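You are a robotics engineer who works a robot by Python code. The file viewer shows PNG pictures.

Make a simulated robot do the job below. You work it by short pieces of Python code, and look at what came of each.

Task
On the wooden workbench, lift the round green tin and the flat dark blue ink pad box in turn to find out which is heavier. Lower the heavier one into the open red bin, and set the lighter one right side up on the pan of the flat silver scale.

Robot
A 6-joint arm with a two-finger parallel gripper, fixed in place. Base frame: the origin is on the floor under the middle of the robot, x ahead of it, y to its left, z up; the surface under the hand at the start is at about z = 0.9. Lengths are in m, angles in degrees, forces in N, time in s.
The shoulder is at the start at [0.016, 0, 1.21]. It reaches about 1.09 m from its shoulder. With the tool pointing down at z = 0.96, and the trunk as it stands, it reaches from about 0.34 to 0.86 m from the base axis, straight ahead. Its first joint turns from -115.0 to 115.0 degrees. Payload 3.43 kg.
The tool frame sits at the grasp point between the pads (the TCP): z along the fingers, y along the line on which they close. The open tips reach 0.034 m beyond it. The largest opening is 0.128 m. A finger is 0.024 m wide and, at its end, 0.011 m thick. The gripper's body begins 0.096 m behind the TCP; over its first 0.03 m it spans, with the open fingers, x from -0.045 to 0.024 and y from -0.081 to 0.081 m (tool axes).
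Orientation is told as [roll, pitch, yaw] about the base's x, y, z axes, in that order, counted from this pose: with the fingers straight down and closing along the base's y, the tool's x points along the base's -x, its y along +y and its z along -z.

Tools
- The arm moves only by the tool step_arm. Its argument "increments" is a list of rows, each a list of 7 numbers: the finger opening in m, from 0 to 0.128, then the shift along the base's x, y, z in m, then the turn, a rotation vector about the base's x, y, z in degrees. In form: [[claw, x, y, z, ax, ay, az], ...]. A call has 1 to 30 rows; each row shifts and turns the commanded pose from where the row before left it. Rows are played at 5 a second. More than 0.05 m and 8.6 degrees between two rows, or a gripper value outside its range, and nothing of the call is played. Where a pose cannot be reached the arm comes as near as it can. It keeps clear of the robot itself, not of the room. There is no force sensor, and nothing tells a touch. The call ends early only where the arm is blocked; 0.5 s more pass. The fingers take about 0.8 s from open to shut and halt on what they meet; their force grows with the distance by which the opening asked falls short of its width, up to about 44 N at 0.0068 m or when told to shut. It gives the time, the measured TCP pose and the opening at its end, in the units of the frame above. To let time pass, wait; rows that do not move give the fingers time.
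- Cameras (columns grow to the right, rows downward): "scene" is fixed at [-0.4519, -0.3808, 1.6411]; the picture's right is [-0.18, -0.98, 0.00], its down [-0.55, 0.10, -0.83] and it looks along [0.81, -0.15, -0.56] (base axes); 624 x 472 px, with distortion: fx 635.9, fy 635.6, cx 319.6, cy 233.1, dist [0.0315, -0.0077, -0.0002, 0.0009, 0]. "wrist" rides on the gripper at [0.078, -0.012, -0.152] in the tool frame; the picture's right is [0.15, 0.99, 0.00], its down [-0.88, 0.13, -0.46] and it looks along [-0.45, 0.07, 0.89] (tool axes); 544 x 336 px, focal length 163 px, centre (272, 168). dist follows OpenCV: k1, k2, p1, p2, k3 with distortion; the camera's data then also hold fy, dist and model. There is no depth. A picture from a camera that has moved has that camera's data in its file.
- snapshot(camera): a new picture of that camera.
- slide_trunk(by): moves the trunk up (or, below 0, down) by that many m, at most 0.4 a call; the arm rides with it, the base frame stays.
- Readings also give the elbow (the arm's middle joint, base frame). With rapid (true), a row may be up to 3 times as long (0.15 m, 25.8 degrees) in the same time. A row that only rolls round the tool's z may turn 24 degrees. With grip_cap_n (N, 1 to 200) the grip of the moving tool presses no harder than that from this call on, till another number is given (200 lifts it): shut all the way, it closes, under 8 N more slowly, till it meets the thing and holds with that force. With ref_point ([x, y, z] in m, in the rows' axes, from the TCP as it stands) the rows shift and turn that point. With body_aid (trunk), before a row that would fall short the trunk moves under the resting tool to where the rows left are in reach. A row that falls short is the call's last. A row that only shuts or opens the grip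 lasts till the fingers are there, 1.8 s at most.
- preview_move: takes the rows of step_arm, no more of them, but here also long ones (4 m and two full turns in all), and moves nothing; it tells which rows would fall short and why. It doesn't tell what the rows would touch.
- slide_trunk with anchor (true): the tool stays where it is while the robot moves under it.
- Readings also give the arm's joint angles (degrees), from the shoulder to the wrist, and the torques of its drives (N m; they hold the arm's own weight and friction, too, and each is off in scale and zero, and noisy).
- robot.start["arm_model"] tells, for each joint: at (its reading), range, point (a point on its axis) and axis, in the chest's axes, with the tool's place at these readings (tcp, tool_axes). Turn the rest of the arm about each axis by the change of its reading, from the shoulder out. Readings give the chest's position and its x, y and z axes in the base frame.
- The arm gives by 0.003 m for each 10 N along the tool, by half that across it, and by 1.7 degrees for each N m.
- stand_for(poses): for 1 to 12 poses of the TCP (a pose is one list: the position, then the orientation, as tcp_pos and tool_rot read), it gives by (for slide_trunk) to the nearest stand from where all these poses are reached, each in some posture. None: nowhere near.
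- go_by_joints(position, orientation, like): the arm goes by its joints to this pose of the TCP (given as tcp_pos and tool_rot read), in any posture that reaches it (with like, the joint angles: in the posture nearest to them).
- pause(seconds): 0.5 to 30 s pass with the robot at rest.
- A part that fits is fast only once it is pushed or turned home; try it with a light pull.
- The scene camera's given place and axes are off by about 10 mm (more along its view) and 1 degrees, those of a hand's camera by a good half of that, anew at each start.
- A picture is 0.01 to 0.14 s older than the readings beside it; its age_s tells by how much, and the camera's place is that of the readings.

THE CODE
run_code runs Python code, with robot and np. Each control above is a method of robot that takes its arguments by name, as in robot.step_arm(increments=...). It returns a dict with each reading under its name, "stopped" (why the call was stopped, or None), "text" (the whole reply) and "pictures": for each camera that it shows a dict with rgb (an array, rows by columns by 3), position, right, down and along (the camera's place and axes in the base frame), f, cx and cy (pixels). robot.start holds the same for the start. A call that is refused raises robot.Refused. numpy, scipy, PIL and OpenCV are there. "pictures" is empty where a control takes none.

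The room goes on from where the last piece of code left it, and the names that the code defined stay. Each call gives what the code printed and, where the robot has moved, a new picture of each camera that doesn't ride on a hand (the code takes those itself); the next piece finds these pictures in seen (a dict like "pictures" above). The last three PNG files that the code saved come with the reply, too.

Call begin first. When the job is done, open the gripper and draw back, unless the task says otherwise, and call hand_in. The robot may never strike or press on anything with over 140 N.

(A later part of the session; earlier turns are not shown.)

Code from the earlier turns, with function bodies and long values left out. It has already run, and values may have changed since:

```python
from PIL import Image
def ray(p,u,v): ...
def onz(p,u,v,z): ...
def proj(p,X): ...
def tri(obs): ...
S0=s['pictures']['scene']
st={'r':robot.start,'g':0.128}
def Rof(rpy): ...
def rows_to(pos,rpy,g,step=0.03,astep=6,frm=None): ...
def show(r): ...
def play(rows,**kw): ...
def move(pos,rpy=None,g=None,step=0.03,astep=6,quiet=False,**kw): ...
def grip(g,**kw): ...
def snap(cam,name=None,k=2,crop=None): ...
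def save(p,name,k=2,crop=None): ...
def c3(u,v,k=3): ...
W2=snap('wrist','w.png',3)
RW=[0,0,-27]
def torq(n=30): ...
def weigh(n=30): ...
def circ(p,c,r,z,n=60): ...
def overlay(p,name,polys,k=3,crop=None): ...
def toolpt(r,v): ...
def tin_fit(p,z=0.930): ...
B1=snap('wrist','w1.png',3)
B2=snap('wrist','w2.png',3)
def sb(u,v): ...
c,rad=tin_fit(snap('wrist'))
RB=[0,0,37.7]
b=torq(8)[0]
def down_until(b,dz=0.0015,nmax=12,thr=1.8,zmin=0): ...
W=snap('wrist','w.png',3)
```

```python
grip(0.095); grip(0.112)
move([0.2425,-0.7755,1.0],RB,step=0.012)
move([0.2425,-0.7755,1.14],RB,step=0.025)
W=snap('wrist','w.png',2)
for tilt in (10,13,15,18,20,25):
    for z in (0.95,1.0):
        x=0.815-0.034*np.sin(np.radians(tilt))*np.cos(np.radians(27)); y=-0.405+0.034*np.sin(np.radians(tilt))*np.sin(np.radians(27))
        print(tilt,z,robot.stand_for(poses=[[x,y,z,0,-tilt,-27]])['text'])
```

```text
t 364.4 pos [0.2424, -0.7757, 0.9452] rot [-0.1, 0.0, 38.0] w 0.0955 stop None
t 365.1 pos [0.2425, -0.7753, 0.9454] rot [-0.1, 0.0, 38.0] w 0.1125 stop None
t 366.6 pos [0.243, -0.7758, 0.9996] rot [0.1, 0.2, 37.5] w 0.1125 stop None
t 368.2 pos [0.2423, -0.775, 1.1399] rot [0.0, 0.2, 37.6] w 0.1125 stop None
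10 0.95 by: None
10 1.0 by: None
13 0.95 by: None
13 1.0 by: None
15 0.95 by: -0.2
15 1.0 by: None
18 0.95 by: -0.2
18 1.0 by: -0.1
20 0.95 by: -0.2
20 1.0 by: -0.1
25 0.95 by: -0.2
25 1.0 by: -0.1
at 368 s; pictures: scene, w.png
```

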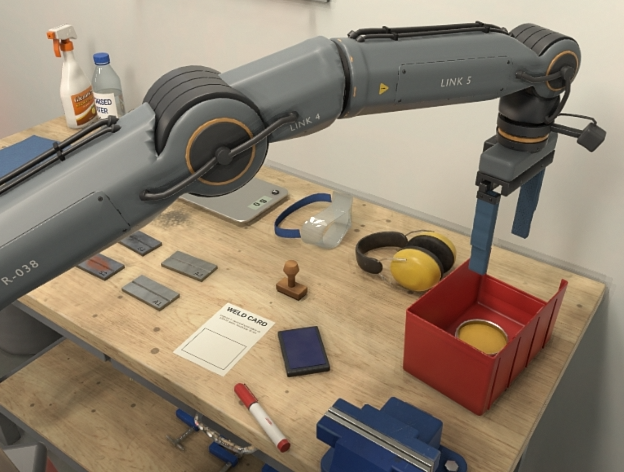

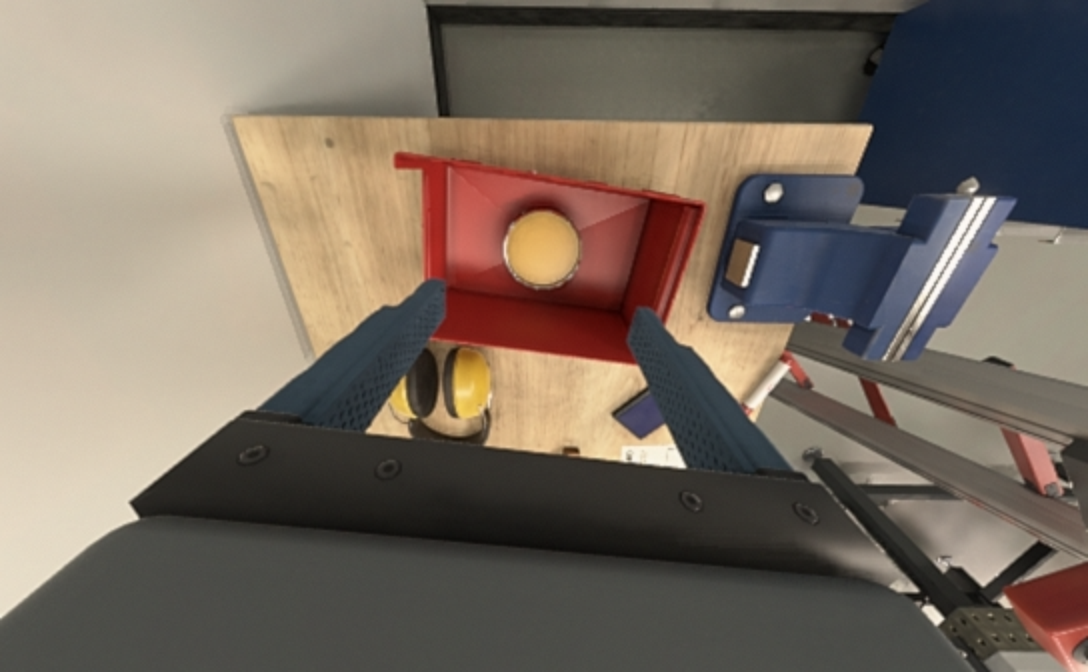

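```python
move([0.60,-0.40,1.14],[0,0,-27],astep=5)
move([0.68,-0.35,1.08],[0,-20,-27],astep=4)
C1=snap('wrist','w1.png',3)
for tilt in (13,15,18,20,25):
    x=0.815-0.034*np.sin(np.radians(tilt))*np.cos(np.radians(27)); y=-0.405+0.034*np.sin(np.radians(tilt))*np.sin(np.radians(27))
    rows=rows_to([x,y,0.99],[0,-tilt,-27],0.11,0.05,8)+[[0.11,0,0,-0.02,0,0,0]]*2
    print(tilt,len(rows),robot.preview_move(increments=rows)['text'])
print(st['r']['text'])
```

```text
t 372.2 pos [0.5994, -0.4014, 1.1396] rot [-0.3, 0.0, -26.8] w 0.1125 stop None
t 373.8 pos [0.6789, -0.3481, 1.0792] rot [0.4, -20.2, -27.0] w 0.1125 stop None
13 6 every row is in reach
15 6 every row is in reach
18 6 every row is in reach
20 6 every row is in reach
25 6 every row is in reach
clock: 373.8
tcp_pos: [0.6789, -0.3481, 1.0792]
tool_rot: [0.4, -20.2, -27.0]
gripper_width: 0.1125
joint angles: [27.9, 37.9, 0.0, 86.1, 1.1, 35.7, -1.7]
joint torques: [0.64, -35.09, 0.85, -9.65, -0.05, -0.48, 0.02]
elbow: [0.2734, -0.1378, 1.5136]
joints allow a turn about the tool's z of: [170.0, -170.0]
trunk travel left (down, up): [-0.725, 0.065]
chest position: [0.0171, -0.0002, 1.2092]
chest axes: [[1.0, 0.0, 0.0], [0.0, 1.0, 0.0001], [0.0, -0.0001, 1.0]]
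at 374 s; pictures: scene, w1.png
```

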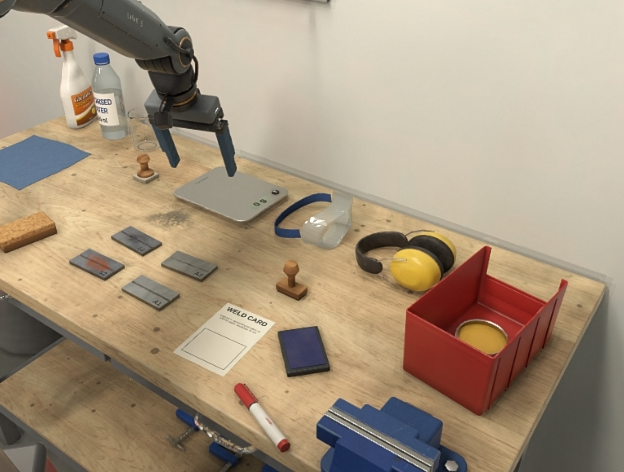

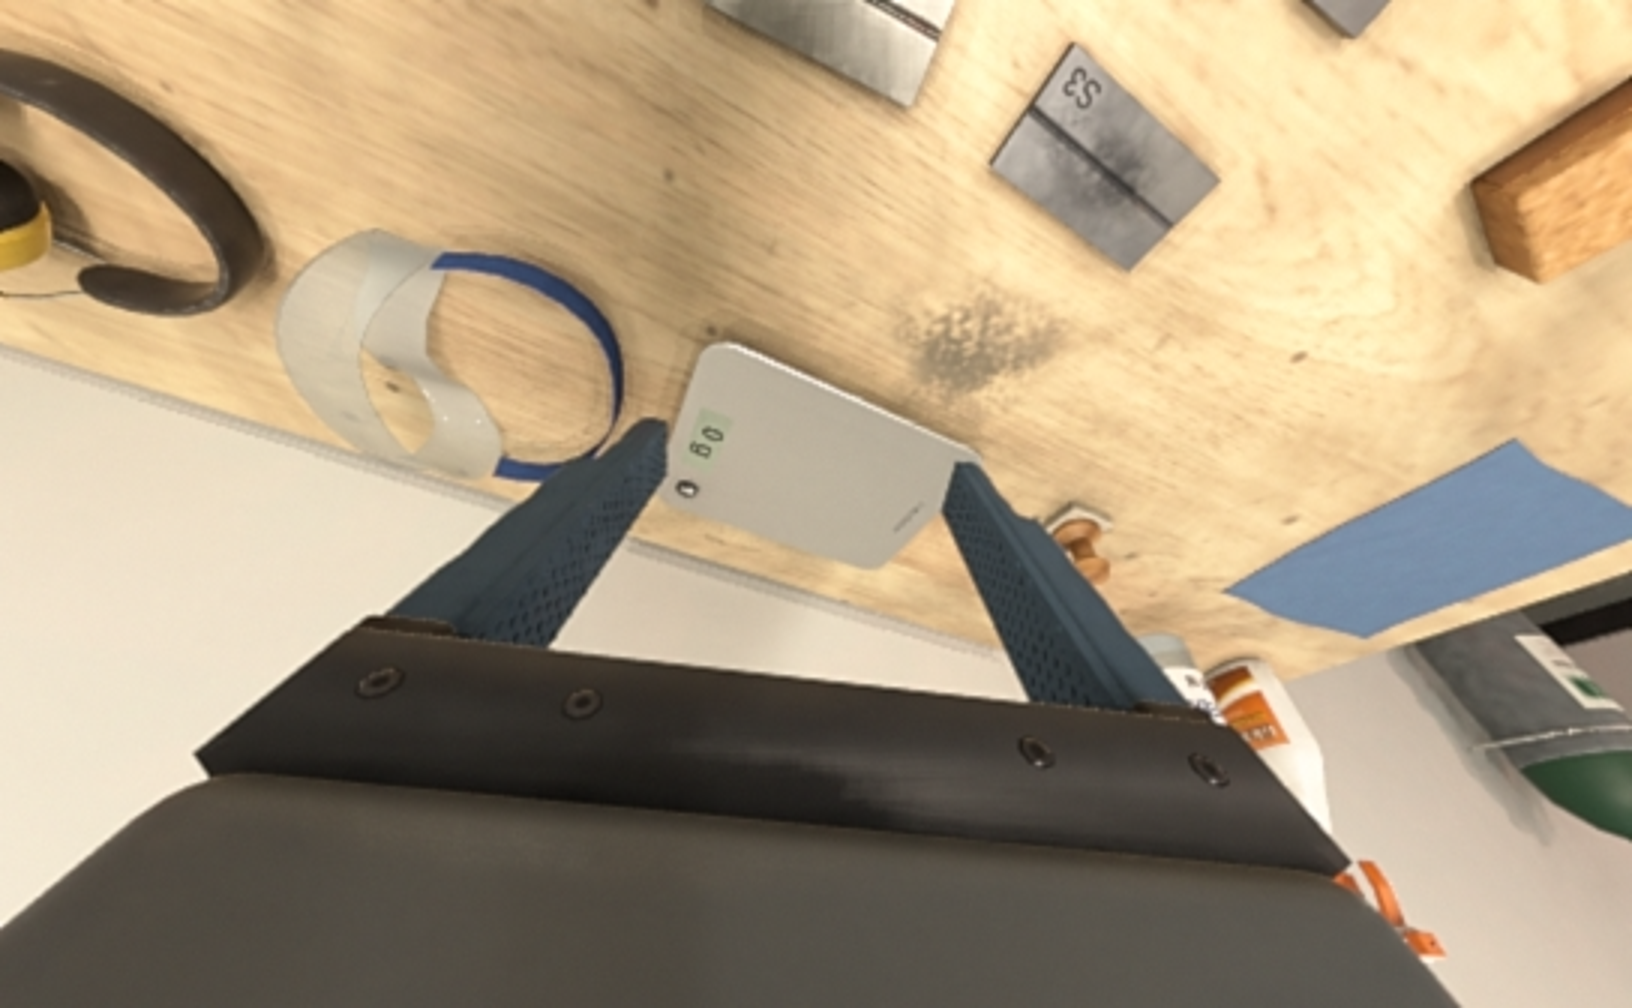

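```python
move([0.795,-0.395,1.02],[0,-18,-27],step=0.02)
print(st['r']['text'])
C2=snap('wrist','w1.png',3)
```

```text
t 375.6 pos [0.7975, -0.3961, 1.0214] rot [-0.2, -17.9, -26.8] w 0.1125 stop None
clock: 375.6
tcp_pos: [0.7975, -0.3961, 1.0214]
tool_rot: [-0.2, -17.9, -26.8]
gripper_width: 0.1125
joint angles: [26.9, 62.4, 0.0, 48.2, -0.1, 51.5, 0.0]
joint torques: [-0.77, -43.26, 0.39, -9.5, -0.07, -0.41, 0.01]
elbow: [0.3654, -0.1778, 1.3704]
joints allow a turn about the tool's z of: [170.0, -170.0]
trunk travel left (down, up): [-0.725, 0.065]
chest position: [0.0171, -0.0002, 1.2093]
chest axes: [[1.0, 0.0, -0.0001], [0.0, 1.0, 0.0001], [0.0001, -0.0001, 1.0]]
at 376 s; pictures: scene, w1.png
```

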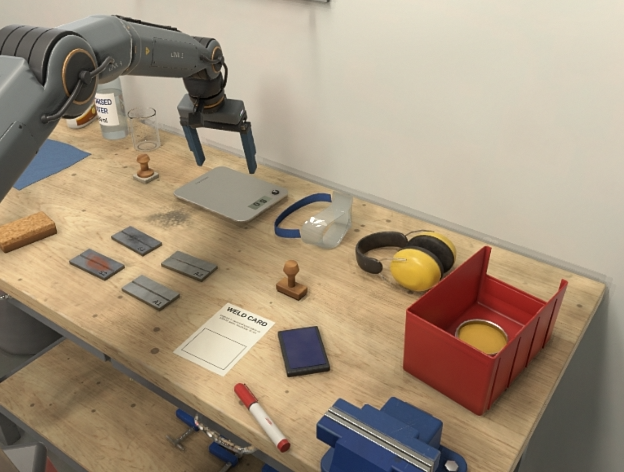

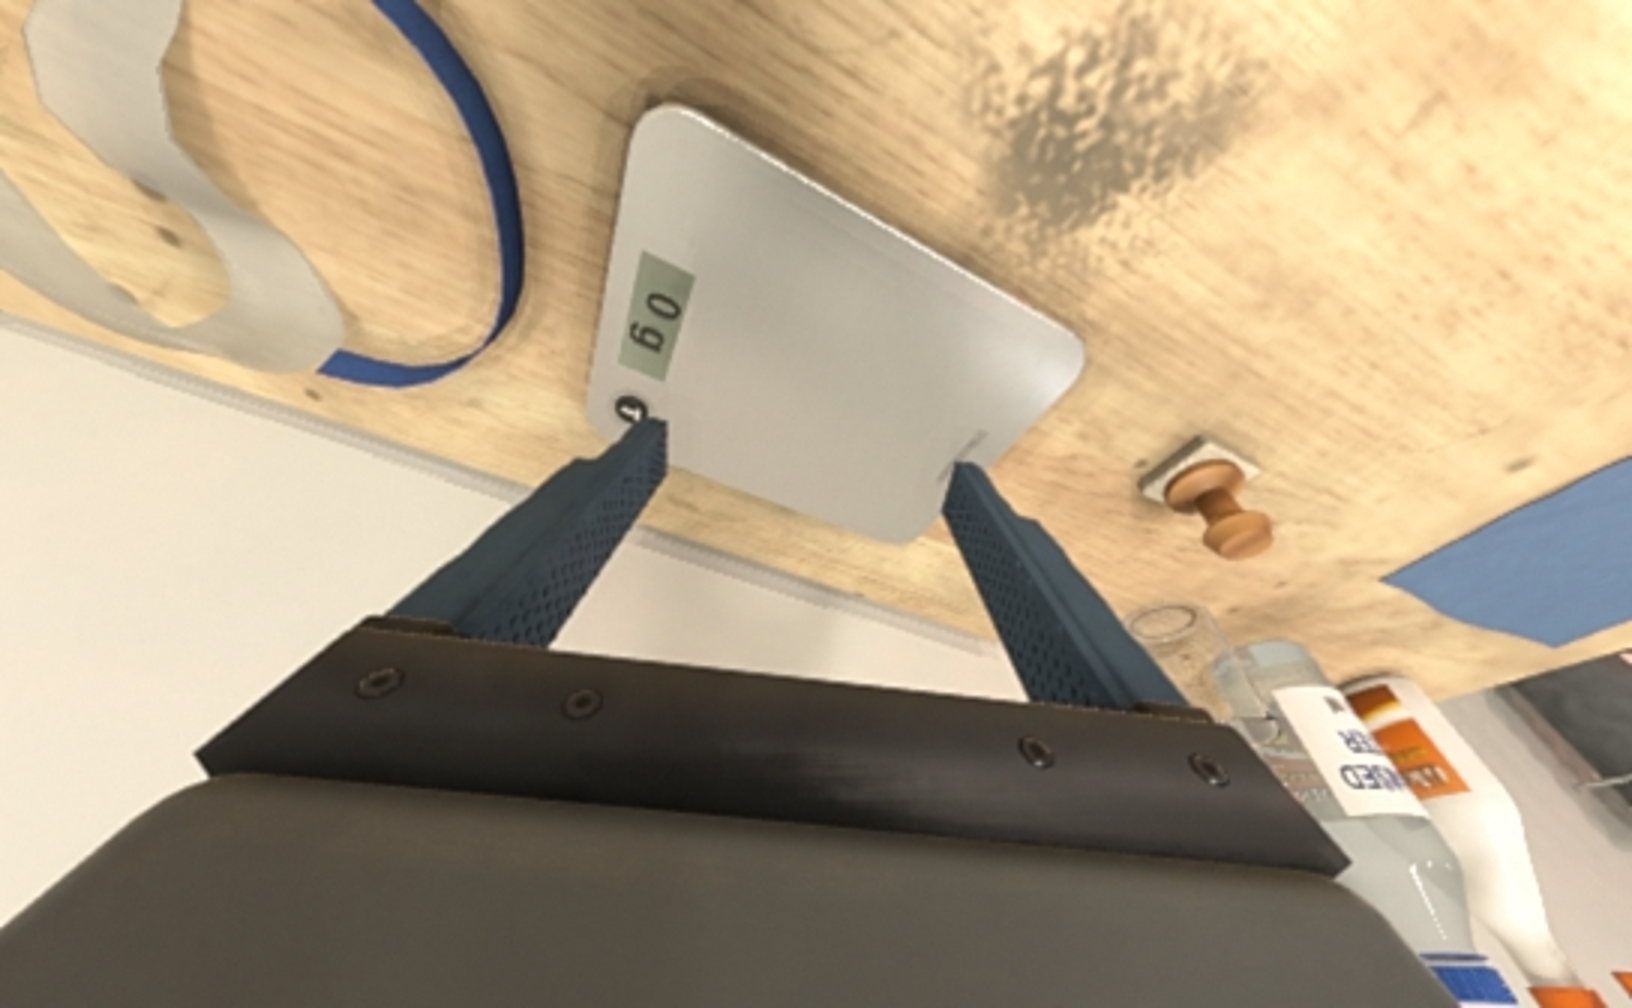

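```python
print(tri([(C1,*c3(687,489)),(C2,*c3(630,408)),(B1,*c3(1385,598)),(B2,*c3(1494,620))]))
print(tri([(C1,*c3(713,434)),(C2,*c3(664,306)),(B1,*c3(1424,543)),(B2,*c3(1547,555)),(W2,*c3(727,615))]))
zs=0.917
Xs=np.array([onz(C2,*c3(*uv),zs) for uv in [(655,105),(1084,358),(893,543),(592,418)]]); print(Xs,Xs.mean(0))
print([onz(C2,*c3(*uv),zs) for uv in [(695,275),(665,381)]])
move([0.70,-0.36,1.08],[0,-15,-27],step=0.025)
RT=[0,-15,2.4]
move([0.285,-0.49,1.08],RT,g=0.10,astep=4)
move([0.284,-0.49,0.98],RT,step=0.02)
robot.pause(seconds=2)
P4=snap('wrist','w.png',3)
print(st['r']['text'])
```

```text
(array([ 0.7882, -0.5023,  0.9265]), [array([0. , 0.8]), array([-0.1, -0.1]), array([-0.9, -0. ]), array([ 0.6, -0.6])])
(array([ 0.7444, -0.4562,  0.9257]), [array([-0.2,  0.8]), array([-1. , -1.4]), array([-1.7,  0.3]), array([ 0.5, -0. ]), array([1.7, 0.6])])
[[ 0.6838 -0.424   0.917 ]
 [ 0.8343 -0.276   0.917 ]
 [ 0.9436 -0.3946  0.917 ]
 [ 0.7923 -0.5338  0.917 ]] [ 0.8135 -0.4071  0.917 ]
[array([ 0.741 , -0.4392,  0.917 ]), array([ 0.784 , -0.4809,  0.917 ])]
t 376.9 pos [0.6958, -0.3601, 1.0801] rot [0.1, -15.4, -27.2] w 0.1125 stop None
t 380.3 pos [0.2886, -0.4885, 1.0782] rot [0.0, -14.9, 2.4] w 0.1003 stop None
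t 381.8 pos [0.2824, -0.4891, 0.9824] rot [0.2, -14.6, 2.4] w 0.1003 stop None
clock: 381.8
tcp_pos: [0.2824, -0.4891, 0.9824]
tool_rot: [0.2, -14.6, 2.4]
gripper_width: 0.1003
joint angles: [67.6, 31.9, 0.0, 112.9, 26.0, 32.9, -91.7]
joint torques: [-0.05, -28.32, 0.12, -6.12, 0.04, 0.03, 0.04]
elbow: [0.1096, -0.2373, 1.5489]
joints allow a turn about the tool's z of: [260.0, -80.0]
trunk travel left (down, up): [-0.725, 0.065]
chest position: [0.017, -0.0002, 1.2093]
chest axes: [[1.0, 0.0, 0.0], [0.0, 1.0, 0.0001], [0.0, -0.0001, 1.0]]
at 384 s; pictures: scene, w.png
```

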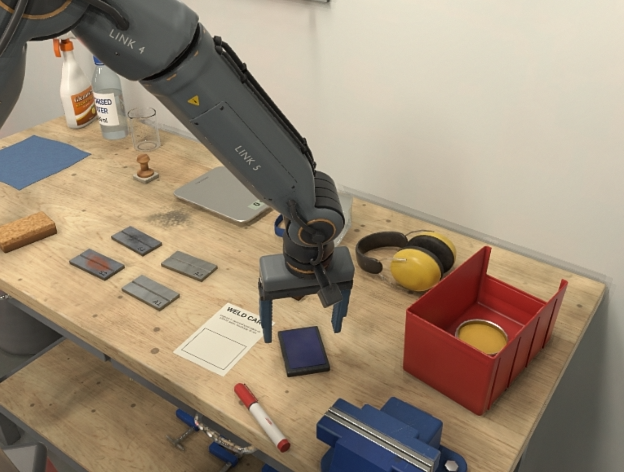

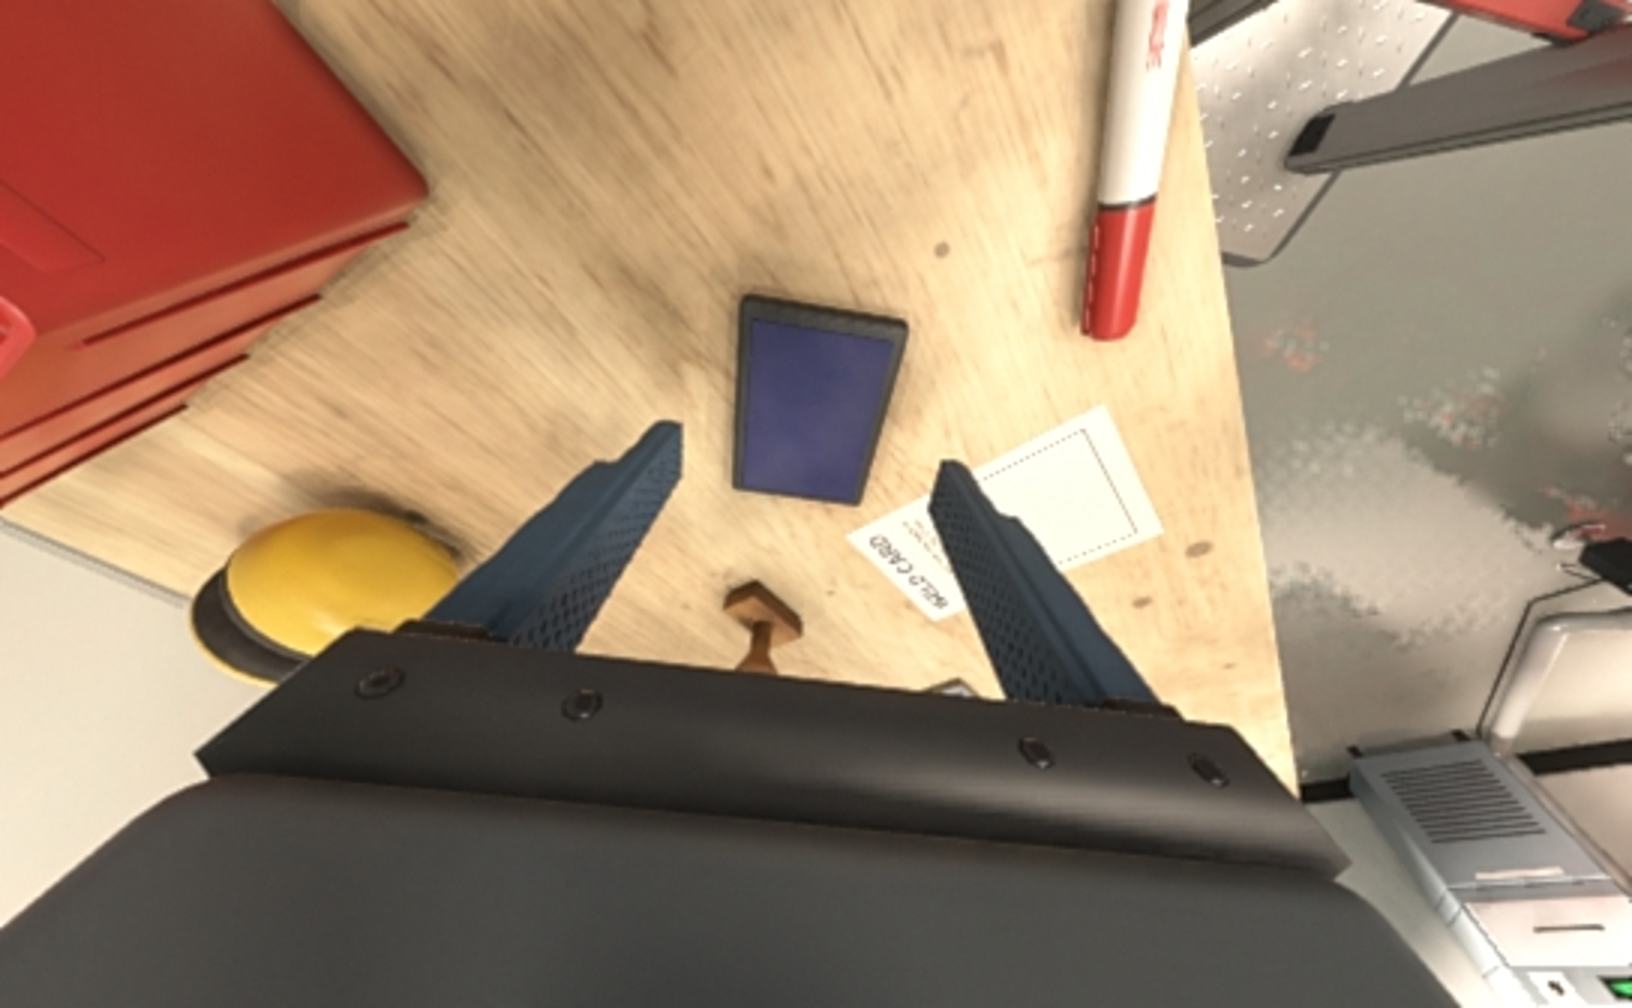

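```python
X=np.array([onz(P4,*c3(*a),0.911) for a in [(742,303),(908,325),(860,506),(733,489)]]); print(X,X.mean(0))
d=(X[3]-X[0]+X[2]-X[1])/2; print(np.linalg.norm(d),np.degrees(np.arctan2(d[1],d[0])))
print('cam',P4['position'])
print('vise jaw end',tri([(S0,*c3(985,1235)),(W,*c3(880,358,2))]))
print('vise jaw other end',tri([(S0,*c3(1308,1398)),(W,*c3(988,198,2))]))
for uv in [(1020,1196),(1180,1192),(1100,1213)]:
    print([onz(S0,*c3(*uv),z) for z in (0.97,1.0,1.03)])
zs=0.925
Xs=np.array([onz(C2,*c3(*uv),zs) for uv in [(655,105),(1084,358),(893,543),(592,418)]]); print(Xs,Xs.mean(0))
```

```text
[[ 0.2439 -0.5283  0.911 ]
 [ 0.2394 -0.4613  0.911 ]
 [ 0.3388 -0.4565  0.911 ]
 [ 0.3415 -0.525   0.911 ]] [ 0.2909 -0.4928  0.911 ]
0.09861721065379819 2.3481999702604788
cam [ 0.1696 -0.5048  1.1083]
vise jaw end (array([ 0.0647, -0.488 ,  1.02  ]), [array([-0.2, -0.3]), array([ 0. , -0.2])])
vise jaw other end (array([-0.0389, -0.5886,  1.0293]), [array([-0.8, -0.5]), array([ 0.2, -0.7])])
[array([ 0.1247, -0.5168,  0.97  ]), array([ 0.0989, -0.5108,  1.    ]), array([ 0.0731, -0.5047,  1.03  ])]
[array([ 0.1137, -0.5887,  0.97  ]), array([ 0.0884, -0.5794,  1.    ]), array([ 0.0631, -0.5701,  1.03  ])]
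[array([ 0.1085, -0.55  ,  0.97  ]), array([ 0.0835, -0.5425,  1.    ]), array([ 0.0584, -0.5349,  1.03  ])]
[[ 0.6838 -0.4214  0.925 ]
 [ 0.829  -0.2787  0.925 ]
 [ 0.9344 -0.393   0.925 ]
 [ 0.7885 -0.5273  0.925 ]] [ 0.8089 -0.4051  0.925 ]
at 384 s; pictures: none, as the robot has not moved
```

```python
move([0.286,-0.491,0.955],RT,step=0.008)
move([0.286,-0.491,0.944],RT,step=0.004)
b=torq(6)[0]; print(b)
move([0.286,-0.491,0.940],RT,step=0.002); print(torq(4)[0]-b)
move([0.286,-0.491,0.9378],RT,step=0.002); print(torq(4)[0]-b)
show(st['r'])
W_=snap('wrist','w.png',3)
snap('scene','s.png',7,(240,270,370,390))
```

```text
t 384.8 pos [0.2851, -0.4925, 0.9543] rot [-0.1, -15.2, 2.4] w 0.1003 stop None
t 385.8 pos [0.2883, -0.4916, 0.944] rot [-0.1, -15.2, 2.4] w 0.1003 stop None
[  0.1067 -29.       0.5617  -6.1983   0.07     0.1567   0.055 ]
t 389.7 pos [0.2854, -0.4917, 0.9392] rot [-0.1, -15.2, 2.4] w 0.1003 stop None
[ 0.0283 -0.01    0.1283  0.0533 -0.01   -0.0167 -0.0075]
t 392.4 pos [0.2847, -0.4907, 0.9378] rot [0.2, -14.6, 2.4] w 0.1003 stop None
[ 0.0458 -0.185   0.1208  0.3558  0.0025 -0.0017 -0.0025]
t 394.4 pos [0.2847, -0.4906, 0.9377] rot [0.2, -14.6, 2.4] w 0.1003 stop None
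at 394 s; pictures: scene, w.png, s.png
```

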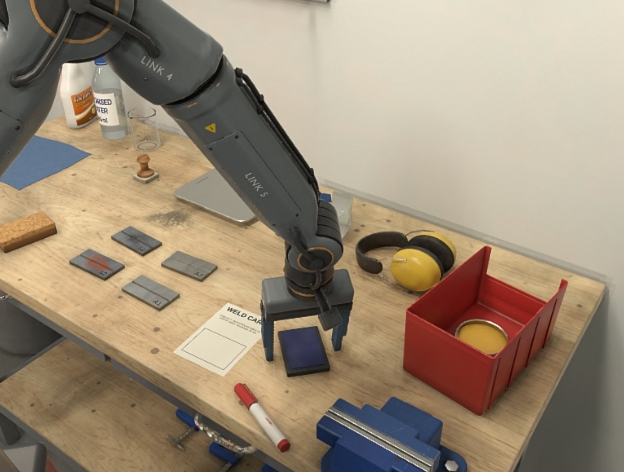

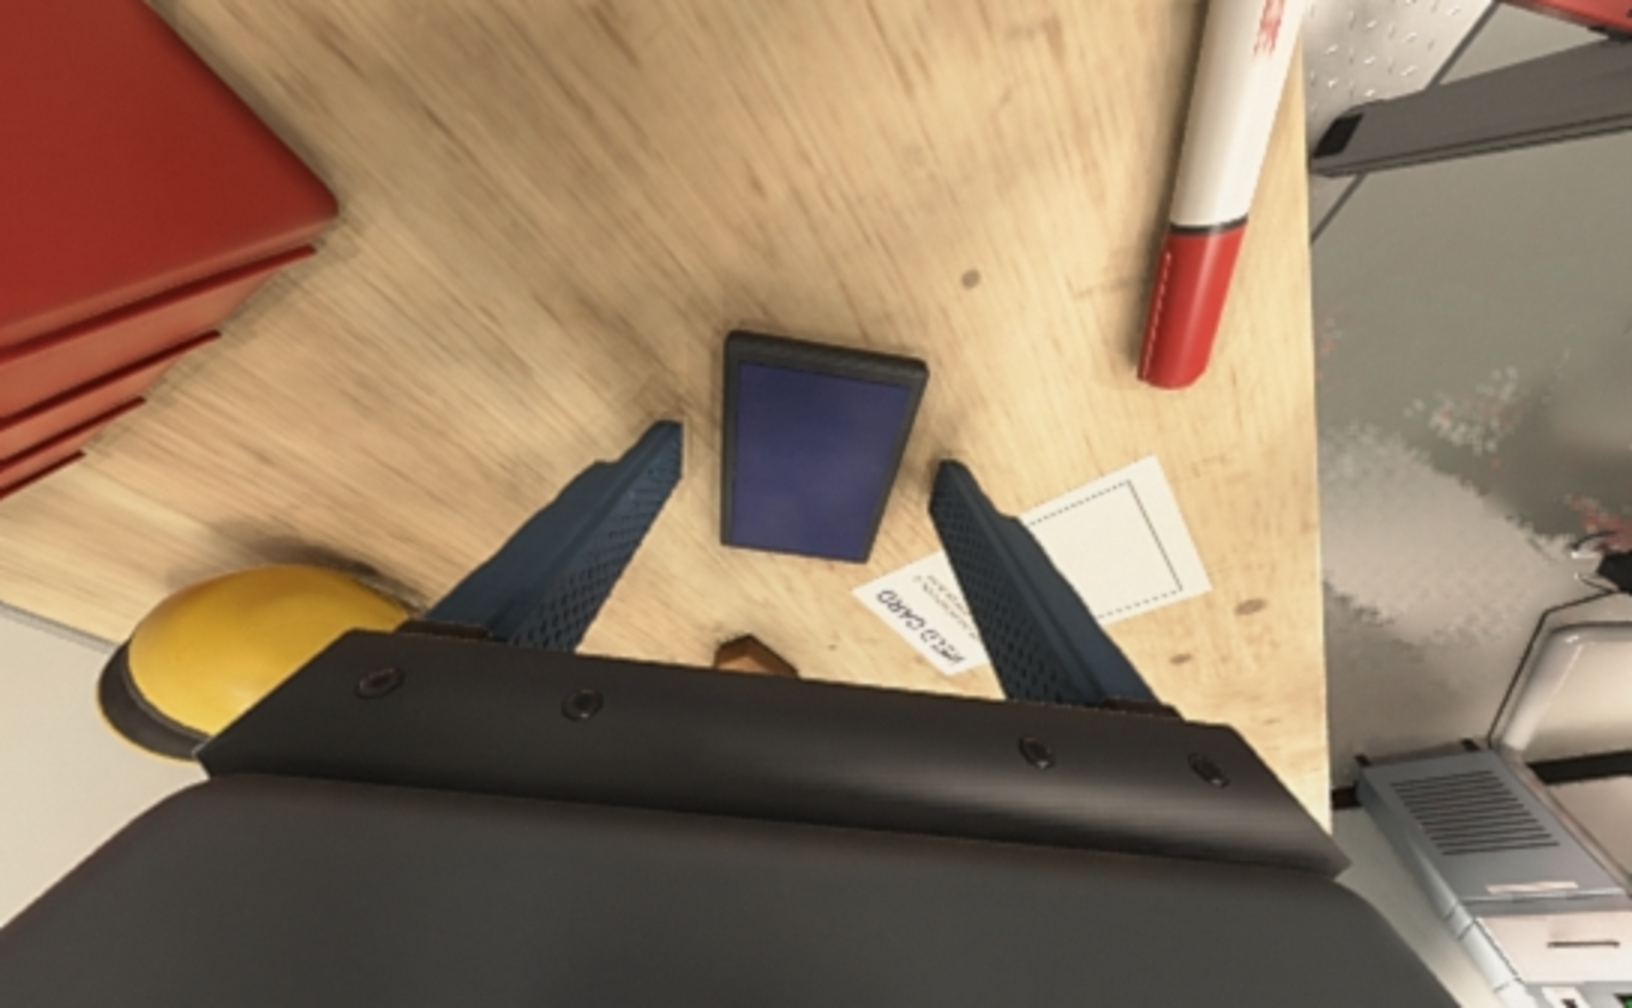

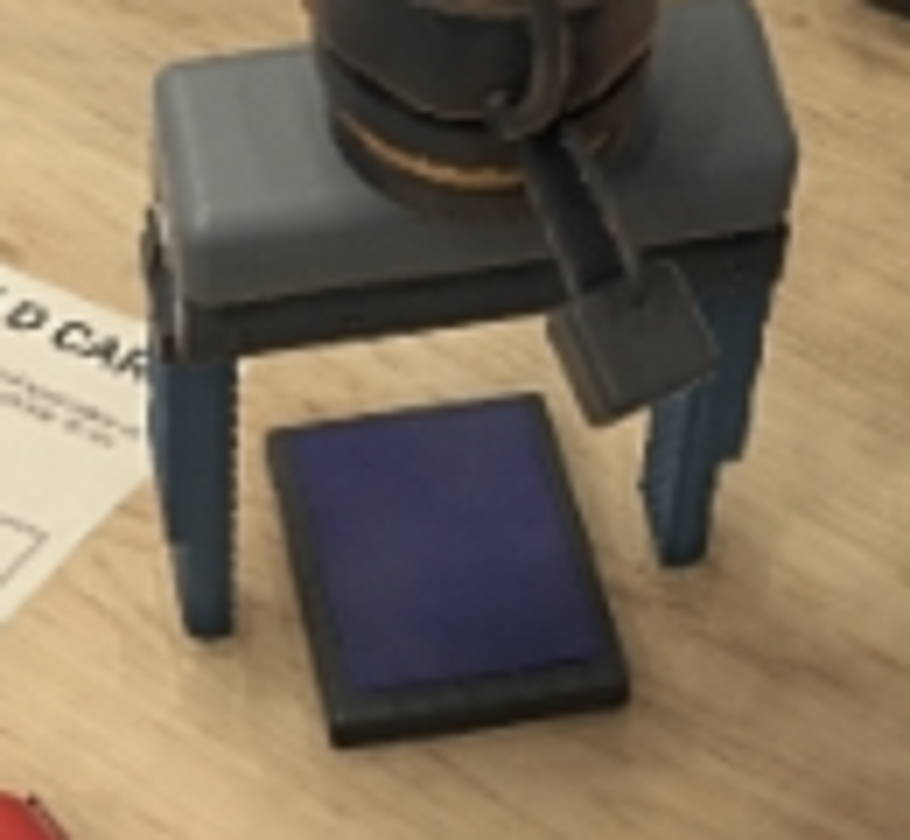

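```python
grip(0.0,grip_cap_n=22); robot.pause(seconds=0.5)
pg=list(st['r']['tcp_pos']); rg=list(st['r']['tool_rot'])
G0=snap('wrist')
move([0.285,-0.491,0.98],RT,step=0.008)
robot.pause(seconds=1.5)
G1=snap('wrist','w.png',3)
Image.fromarray(np.hstack([G0['rgb'][95:205,215:335],G1['rgb'][95:205,215:335]])).resize((1440,660),Image.BICUBIC).save('cmp.png')
snap('scene','s.png',7,(240,270,370,390))
```

```text
t 396.4 pos [0.2862, -0.4898, 0.9381] rot [0.2, -14.7, 2.4] w 0.0693 stop None
t 398.4 pos [0.2856, -0.4911, 0.9805] rot [0.1, -14.5, 2.3] w 0.0693 stop None
at 400 s; pictures: scene, w.png, cmp.png, s.png
```

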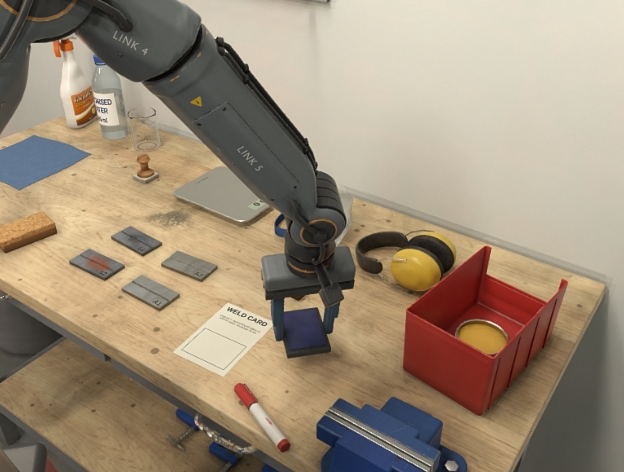

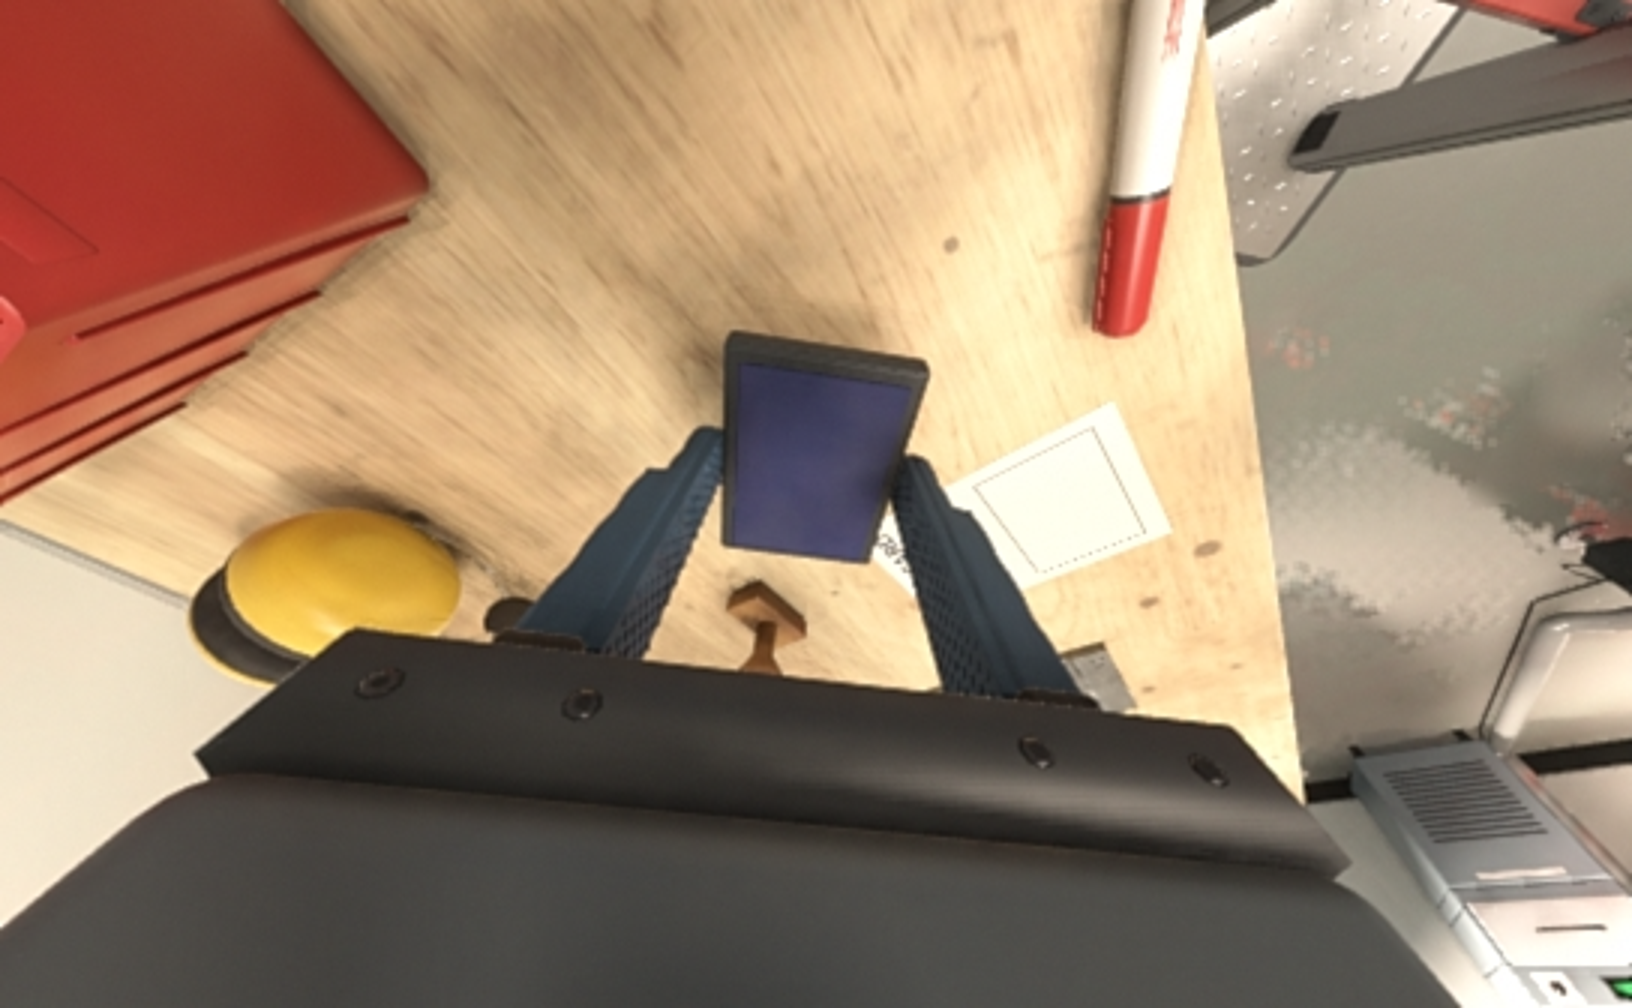

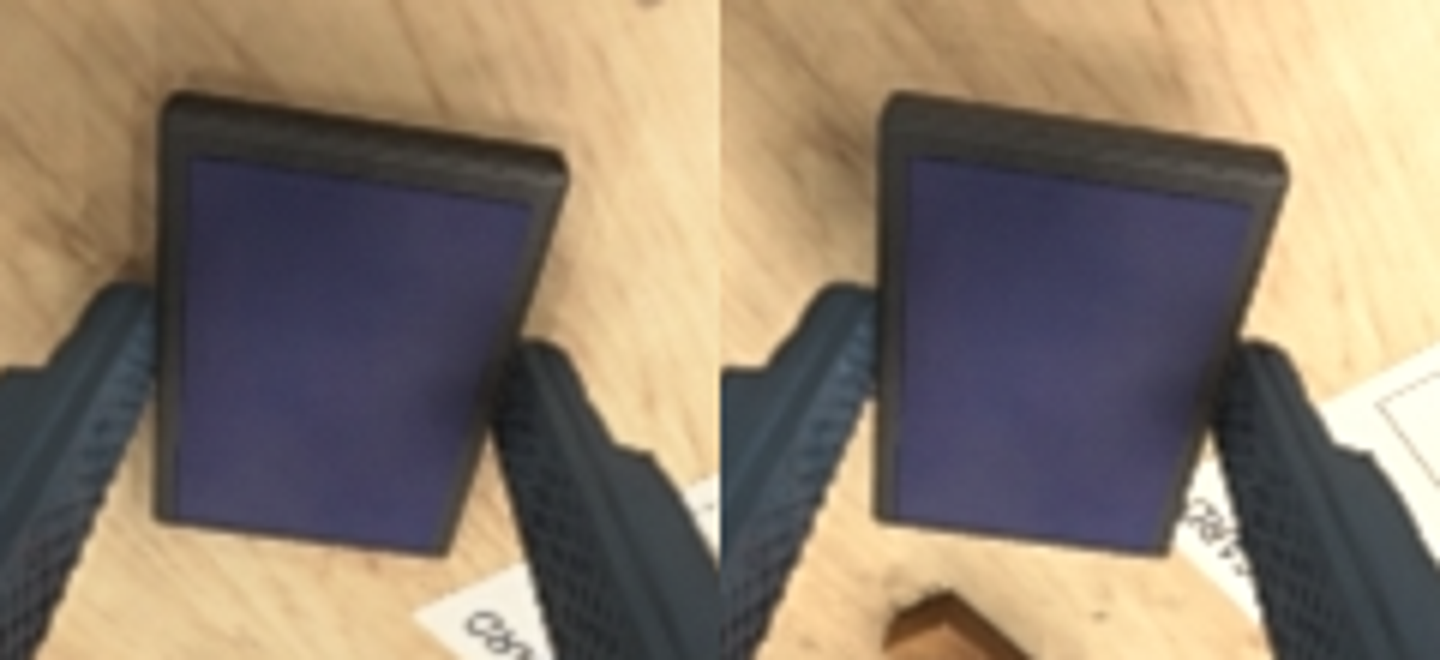

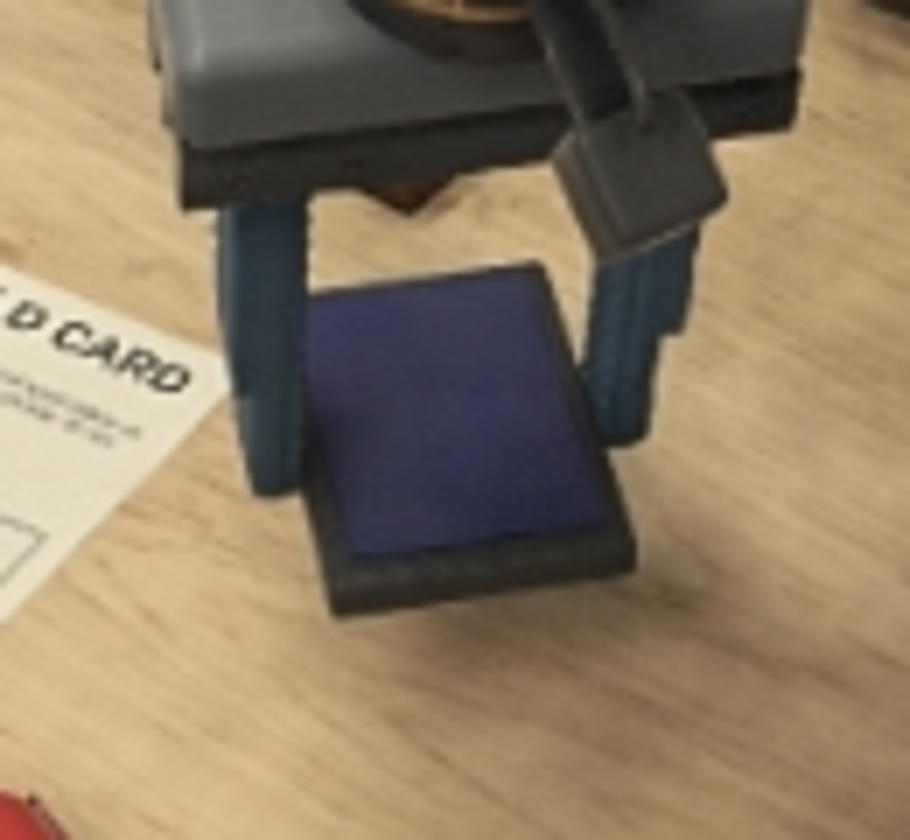

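```python
RS=[0,-14.7,-32]
move([0.285,-0.491,1.07],RT,step=0.02)
move([0.68,-0.37,1.07],RS,step=0.025,astep=3)
pv=robot.preview_move(increments=rows_to([0.809,-0.398,1.01],RS,0,0.02)+[[0,0,0,-0.02,0,0,0]]*3)['text']; print(pv)
if 'every row' in pv:
    move([0.809,-0.398,1.01],RS,step=0.02)
    move([0.809,-0.398,0.982],RS,step=0.008)
print(st['r']['text'])
G2=snap('wrist','w.png',3)
snap('scene','s.png',7,(160,110,310,240))
```

```text
t 401.6 pos [0.2832, -0.4918, 1.0693] rot [-0.1, -15.6, 2.4] w 0.0693 stop None
t 405.5 pos [0.6803, -0.3671, 1.0713] rot [-0.3, -14.9, -31.9] w 0.0693 stop None
every row is in reach
t 407.5 pos [0.8074, -0.3986, 1.008] rot [0.2, -14.5, -31.8] w 0.0693 stop None
t 408.7 pos [0.8091, -0.3986, 0.9816] rot [-0.3, -14.5, -32.1] w 0.0693 stop None
clock: 408.7
tcp_pos: [0.8091, -0.3986, 0.9816]
tool_rot: [-0.3, -14.5, -32.1]
gripper_width: 0.0693
joint angles: [26.2, 71.3, 0.0, 35.4, -2.0, 59.0, 6.8]
joint torques: [0.7, -45.18, 0.44, -10.7, -0.16, -0.46, 0.05]
elbow: [0.3833, -0.182, 1.3064]
joints allow a turn about the tool's z of: [160.0, -180.0]
trunk travel left (down, up): [-0.725, 0.065]
chest position: [0.0171, -0.0001, 1.2093]
chest axes: [[1.0, 0.0, 0.0], [0.0, 1.0, 0.0], [0.0, 0.0, 1.0]]
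at 409 s; pictures: scene, w.png, s.png
```

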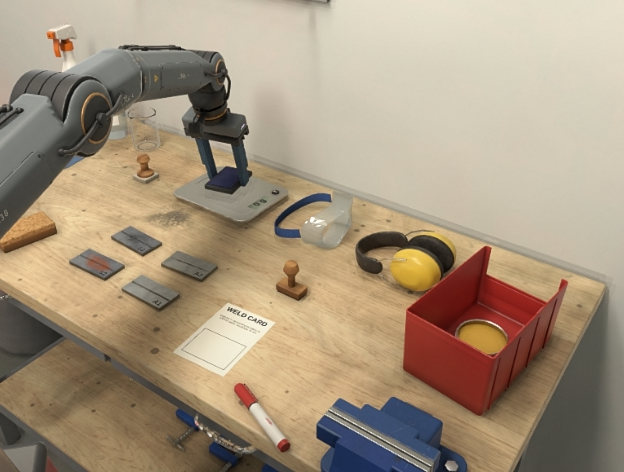

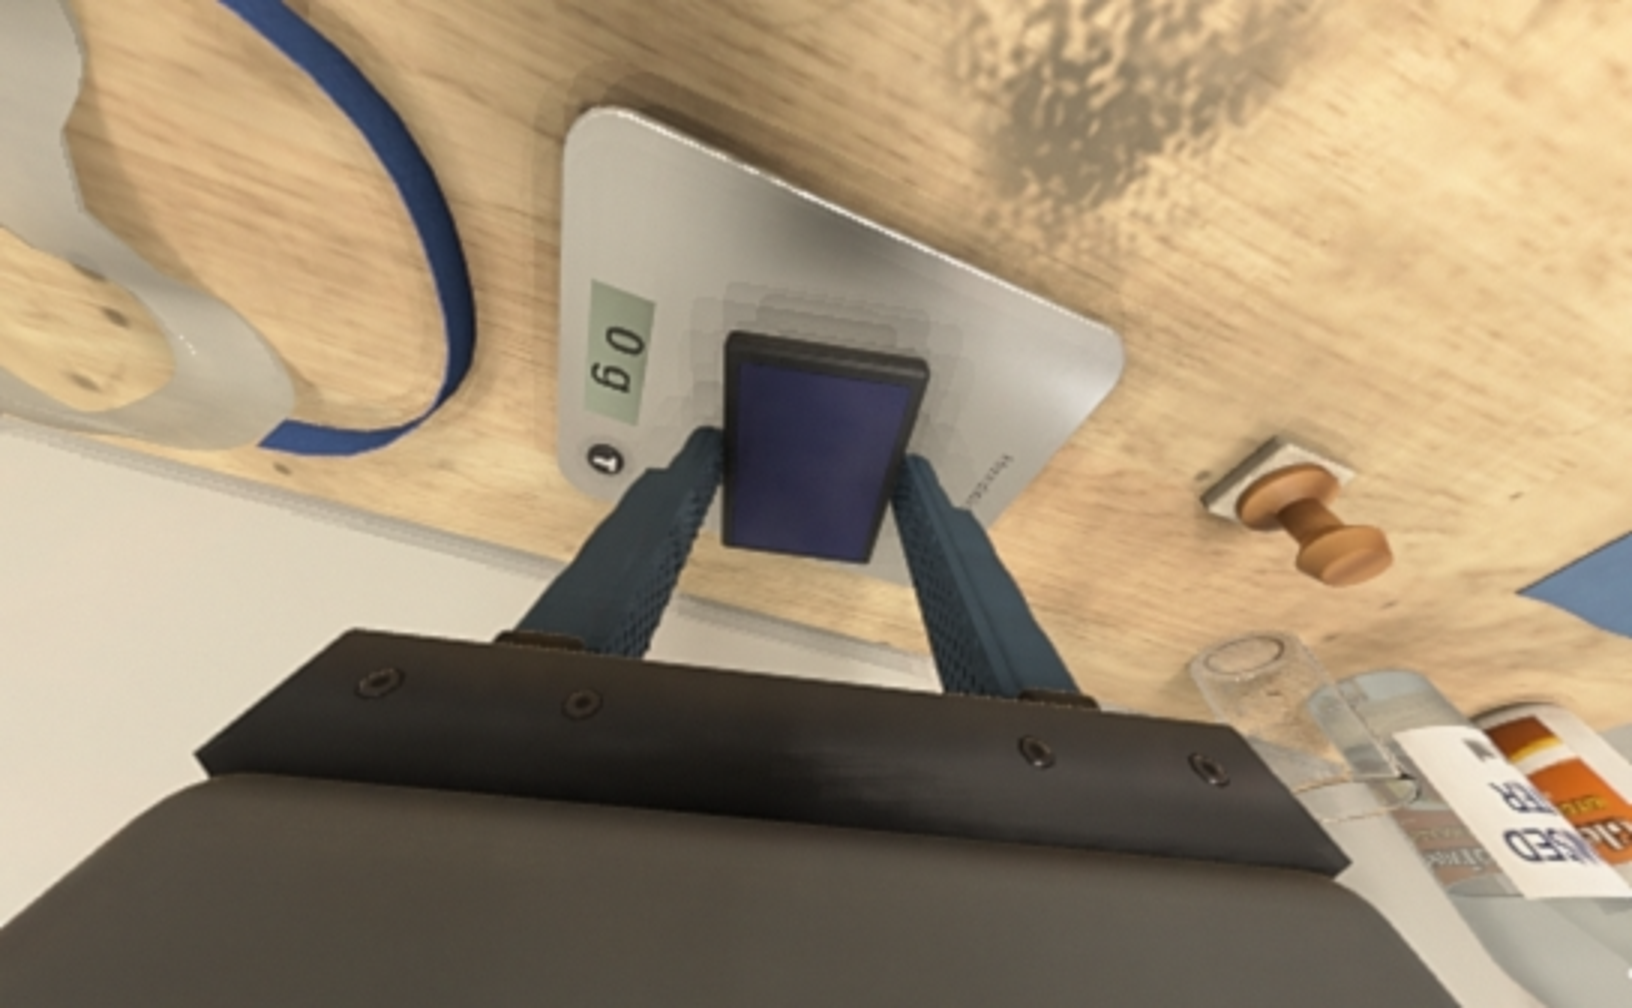

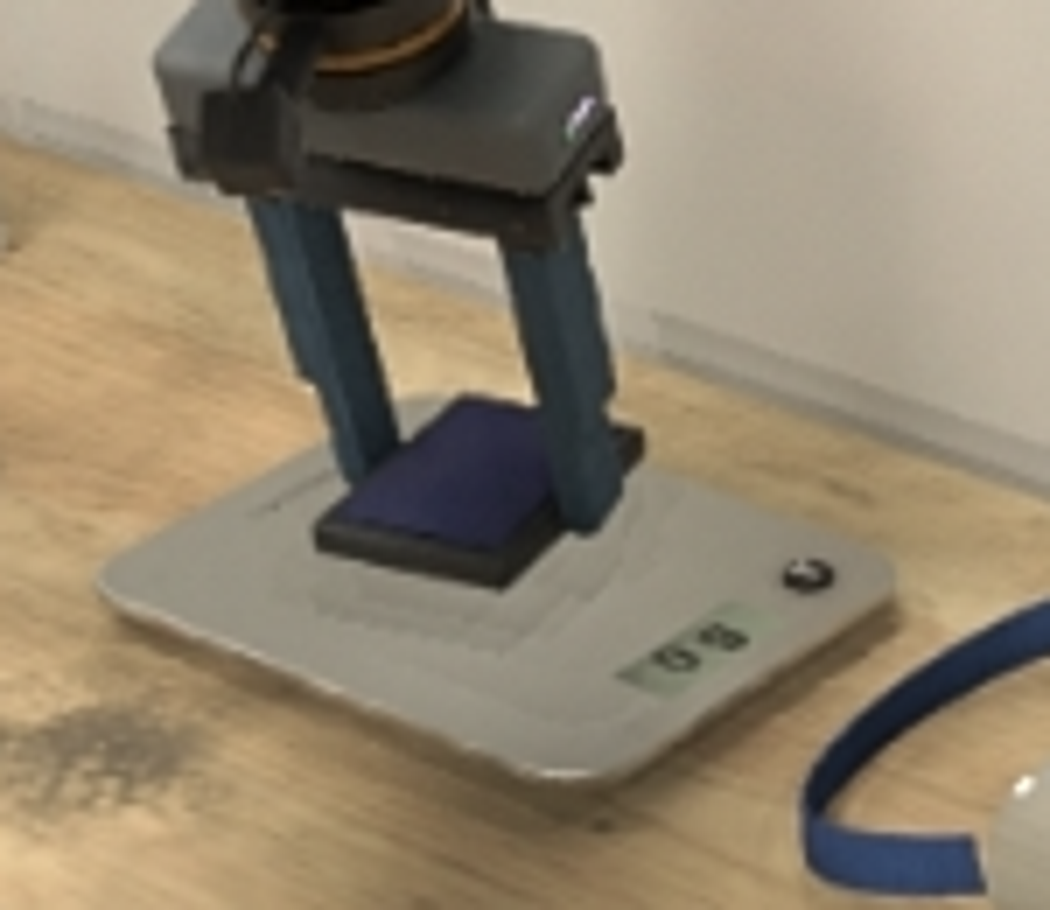

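```python
move([0.809,-0.398,0.972],RS,step=0.003)
b=torq(8)[0]; print(b)
down_until(b,dz=0.001,nmax=20,thr=0.8,zmin=0.954)
G3=snap('wrist','w.png',3)
snap('scene','s.png',7,(160,110,310,240))
```

```text
t 409.7 pos [0.8111, -0.3988, 0.973] rot [0.4, -14.8, -32.4] w 0.0693 stop None
[  0.1087 -45.3537   0.7063 -10.6687  -0.1062  -0.3962   0.0525]
[0.8091, -0.3979, 0.972] [0.4, -14.8, -32.4] [0.15 0.1  0.05]
[0.8092, -0.398, 0.9715] [0.4, -14.8, -32.4] [-0.09  0.18 -0.01]
[0.8115, -0.3992, 0.9705] [0.4, -14.8, -32.4] [-0.01 -0.17  0.03]
[0.811, -0.3987, 0.9693] [0.4, -14.8, -32.4] [ 0.16 -0.13  0.  ]
[0.8109, -0.3987, 0.9678] [0.4, -14.8, -32.4] [0.09 0.01 0.04]
[0.8109, -0.3988, 0.9673] [0.4, -14.8, -32.4] [-0.01  0.2   0.02]
[0.8095, -0.3988, 0.9669] [0.4, -14.8, -32.4] [0.23 0.03 0.05]
[0.8114, -0.3987, 0.9648] [0.4, -14.6, -32.4] [ 0.13 -0.08 -0.01]
[0.8097, -0.399, 0.9631] [0.4, -14.6, -32.4] [ 0.09 -0.03  0.  ]
[0.8098, -0.3995, 0.9623] [0.4, -14.6, -32.4] [ 0.03 -0.11  0.05]
[0.812, -0.3988, 0.9615] [0.4, -14.6, -32.4] [-0.34  0.14  0.02]
[0.8096, -0.3995, 0.9606] [0.4, -14.6, -32.4] [0.19 0.   0.02]
[0.8099, -0.3992, 0.9589] [0.4, -14.6, -32.4] [ 0.07 -0.11  0.02]
[0.8101, -0.4001, 0.9585] [0.4, -14.6, -32.4] [-0.14  0.11  0.  ]
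[0.811, -0.4, 0.9575] [0.4, -14.6, -32.4] [-0.02 -0.09  0.03]
[0.8111, -0.4001, 0.9569] [0.2, -14.7, -32.4] [0.94 0.54 0.14]
at 455 s; pictures: scene, w.png, s.png
```

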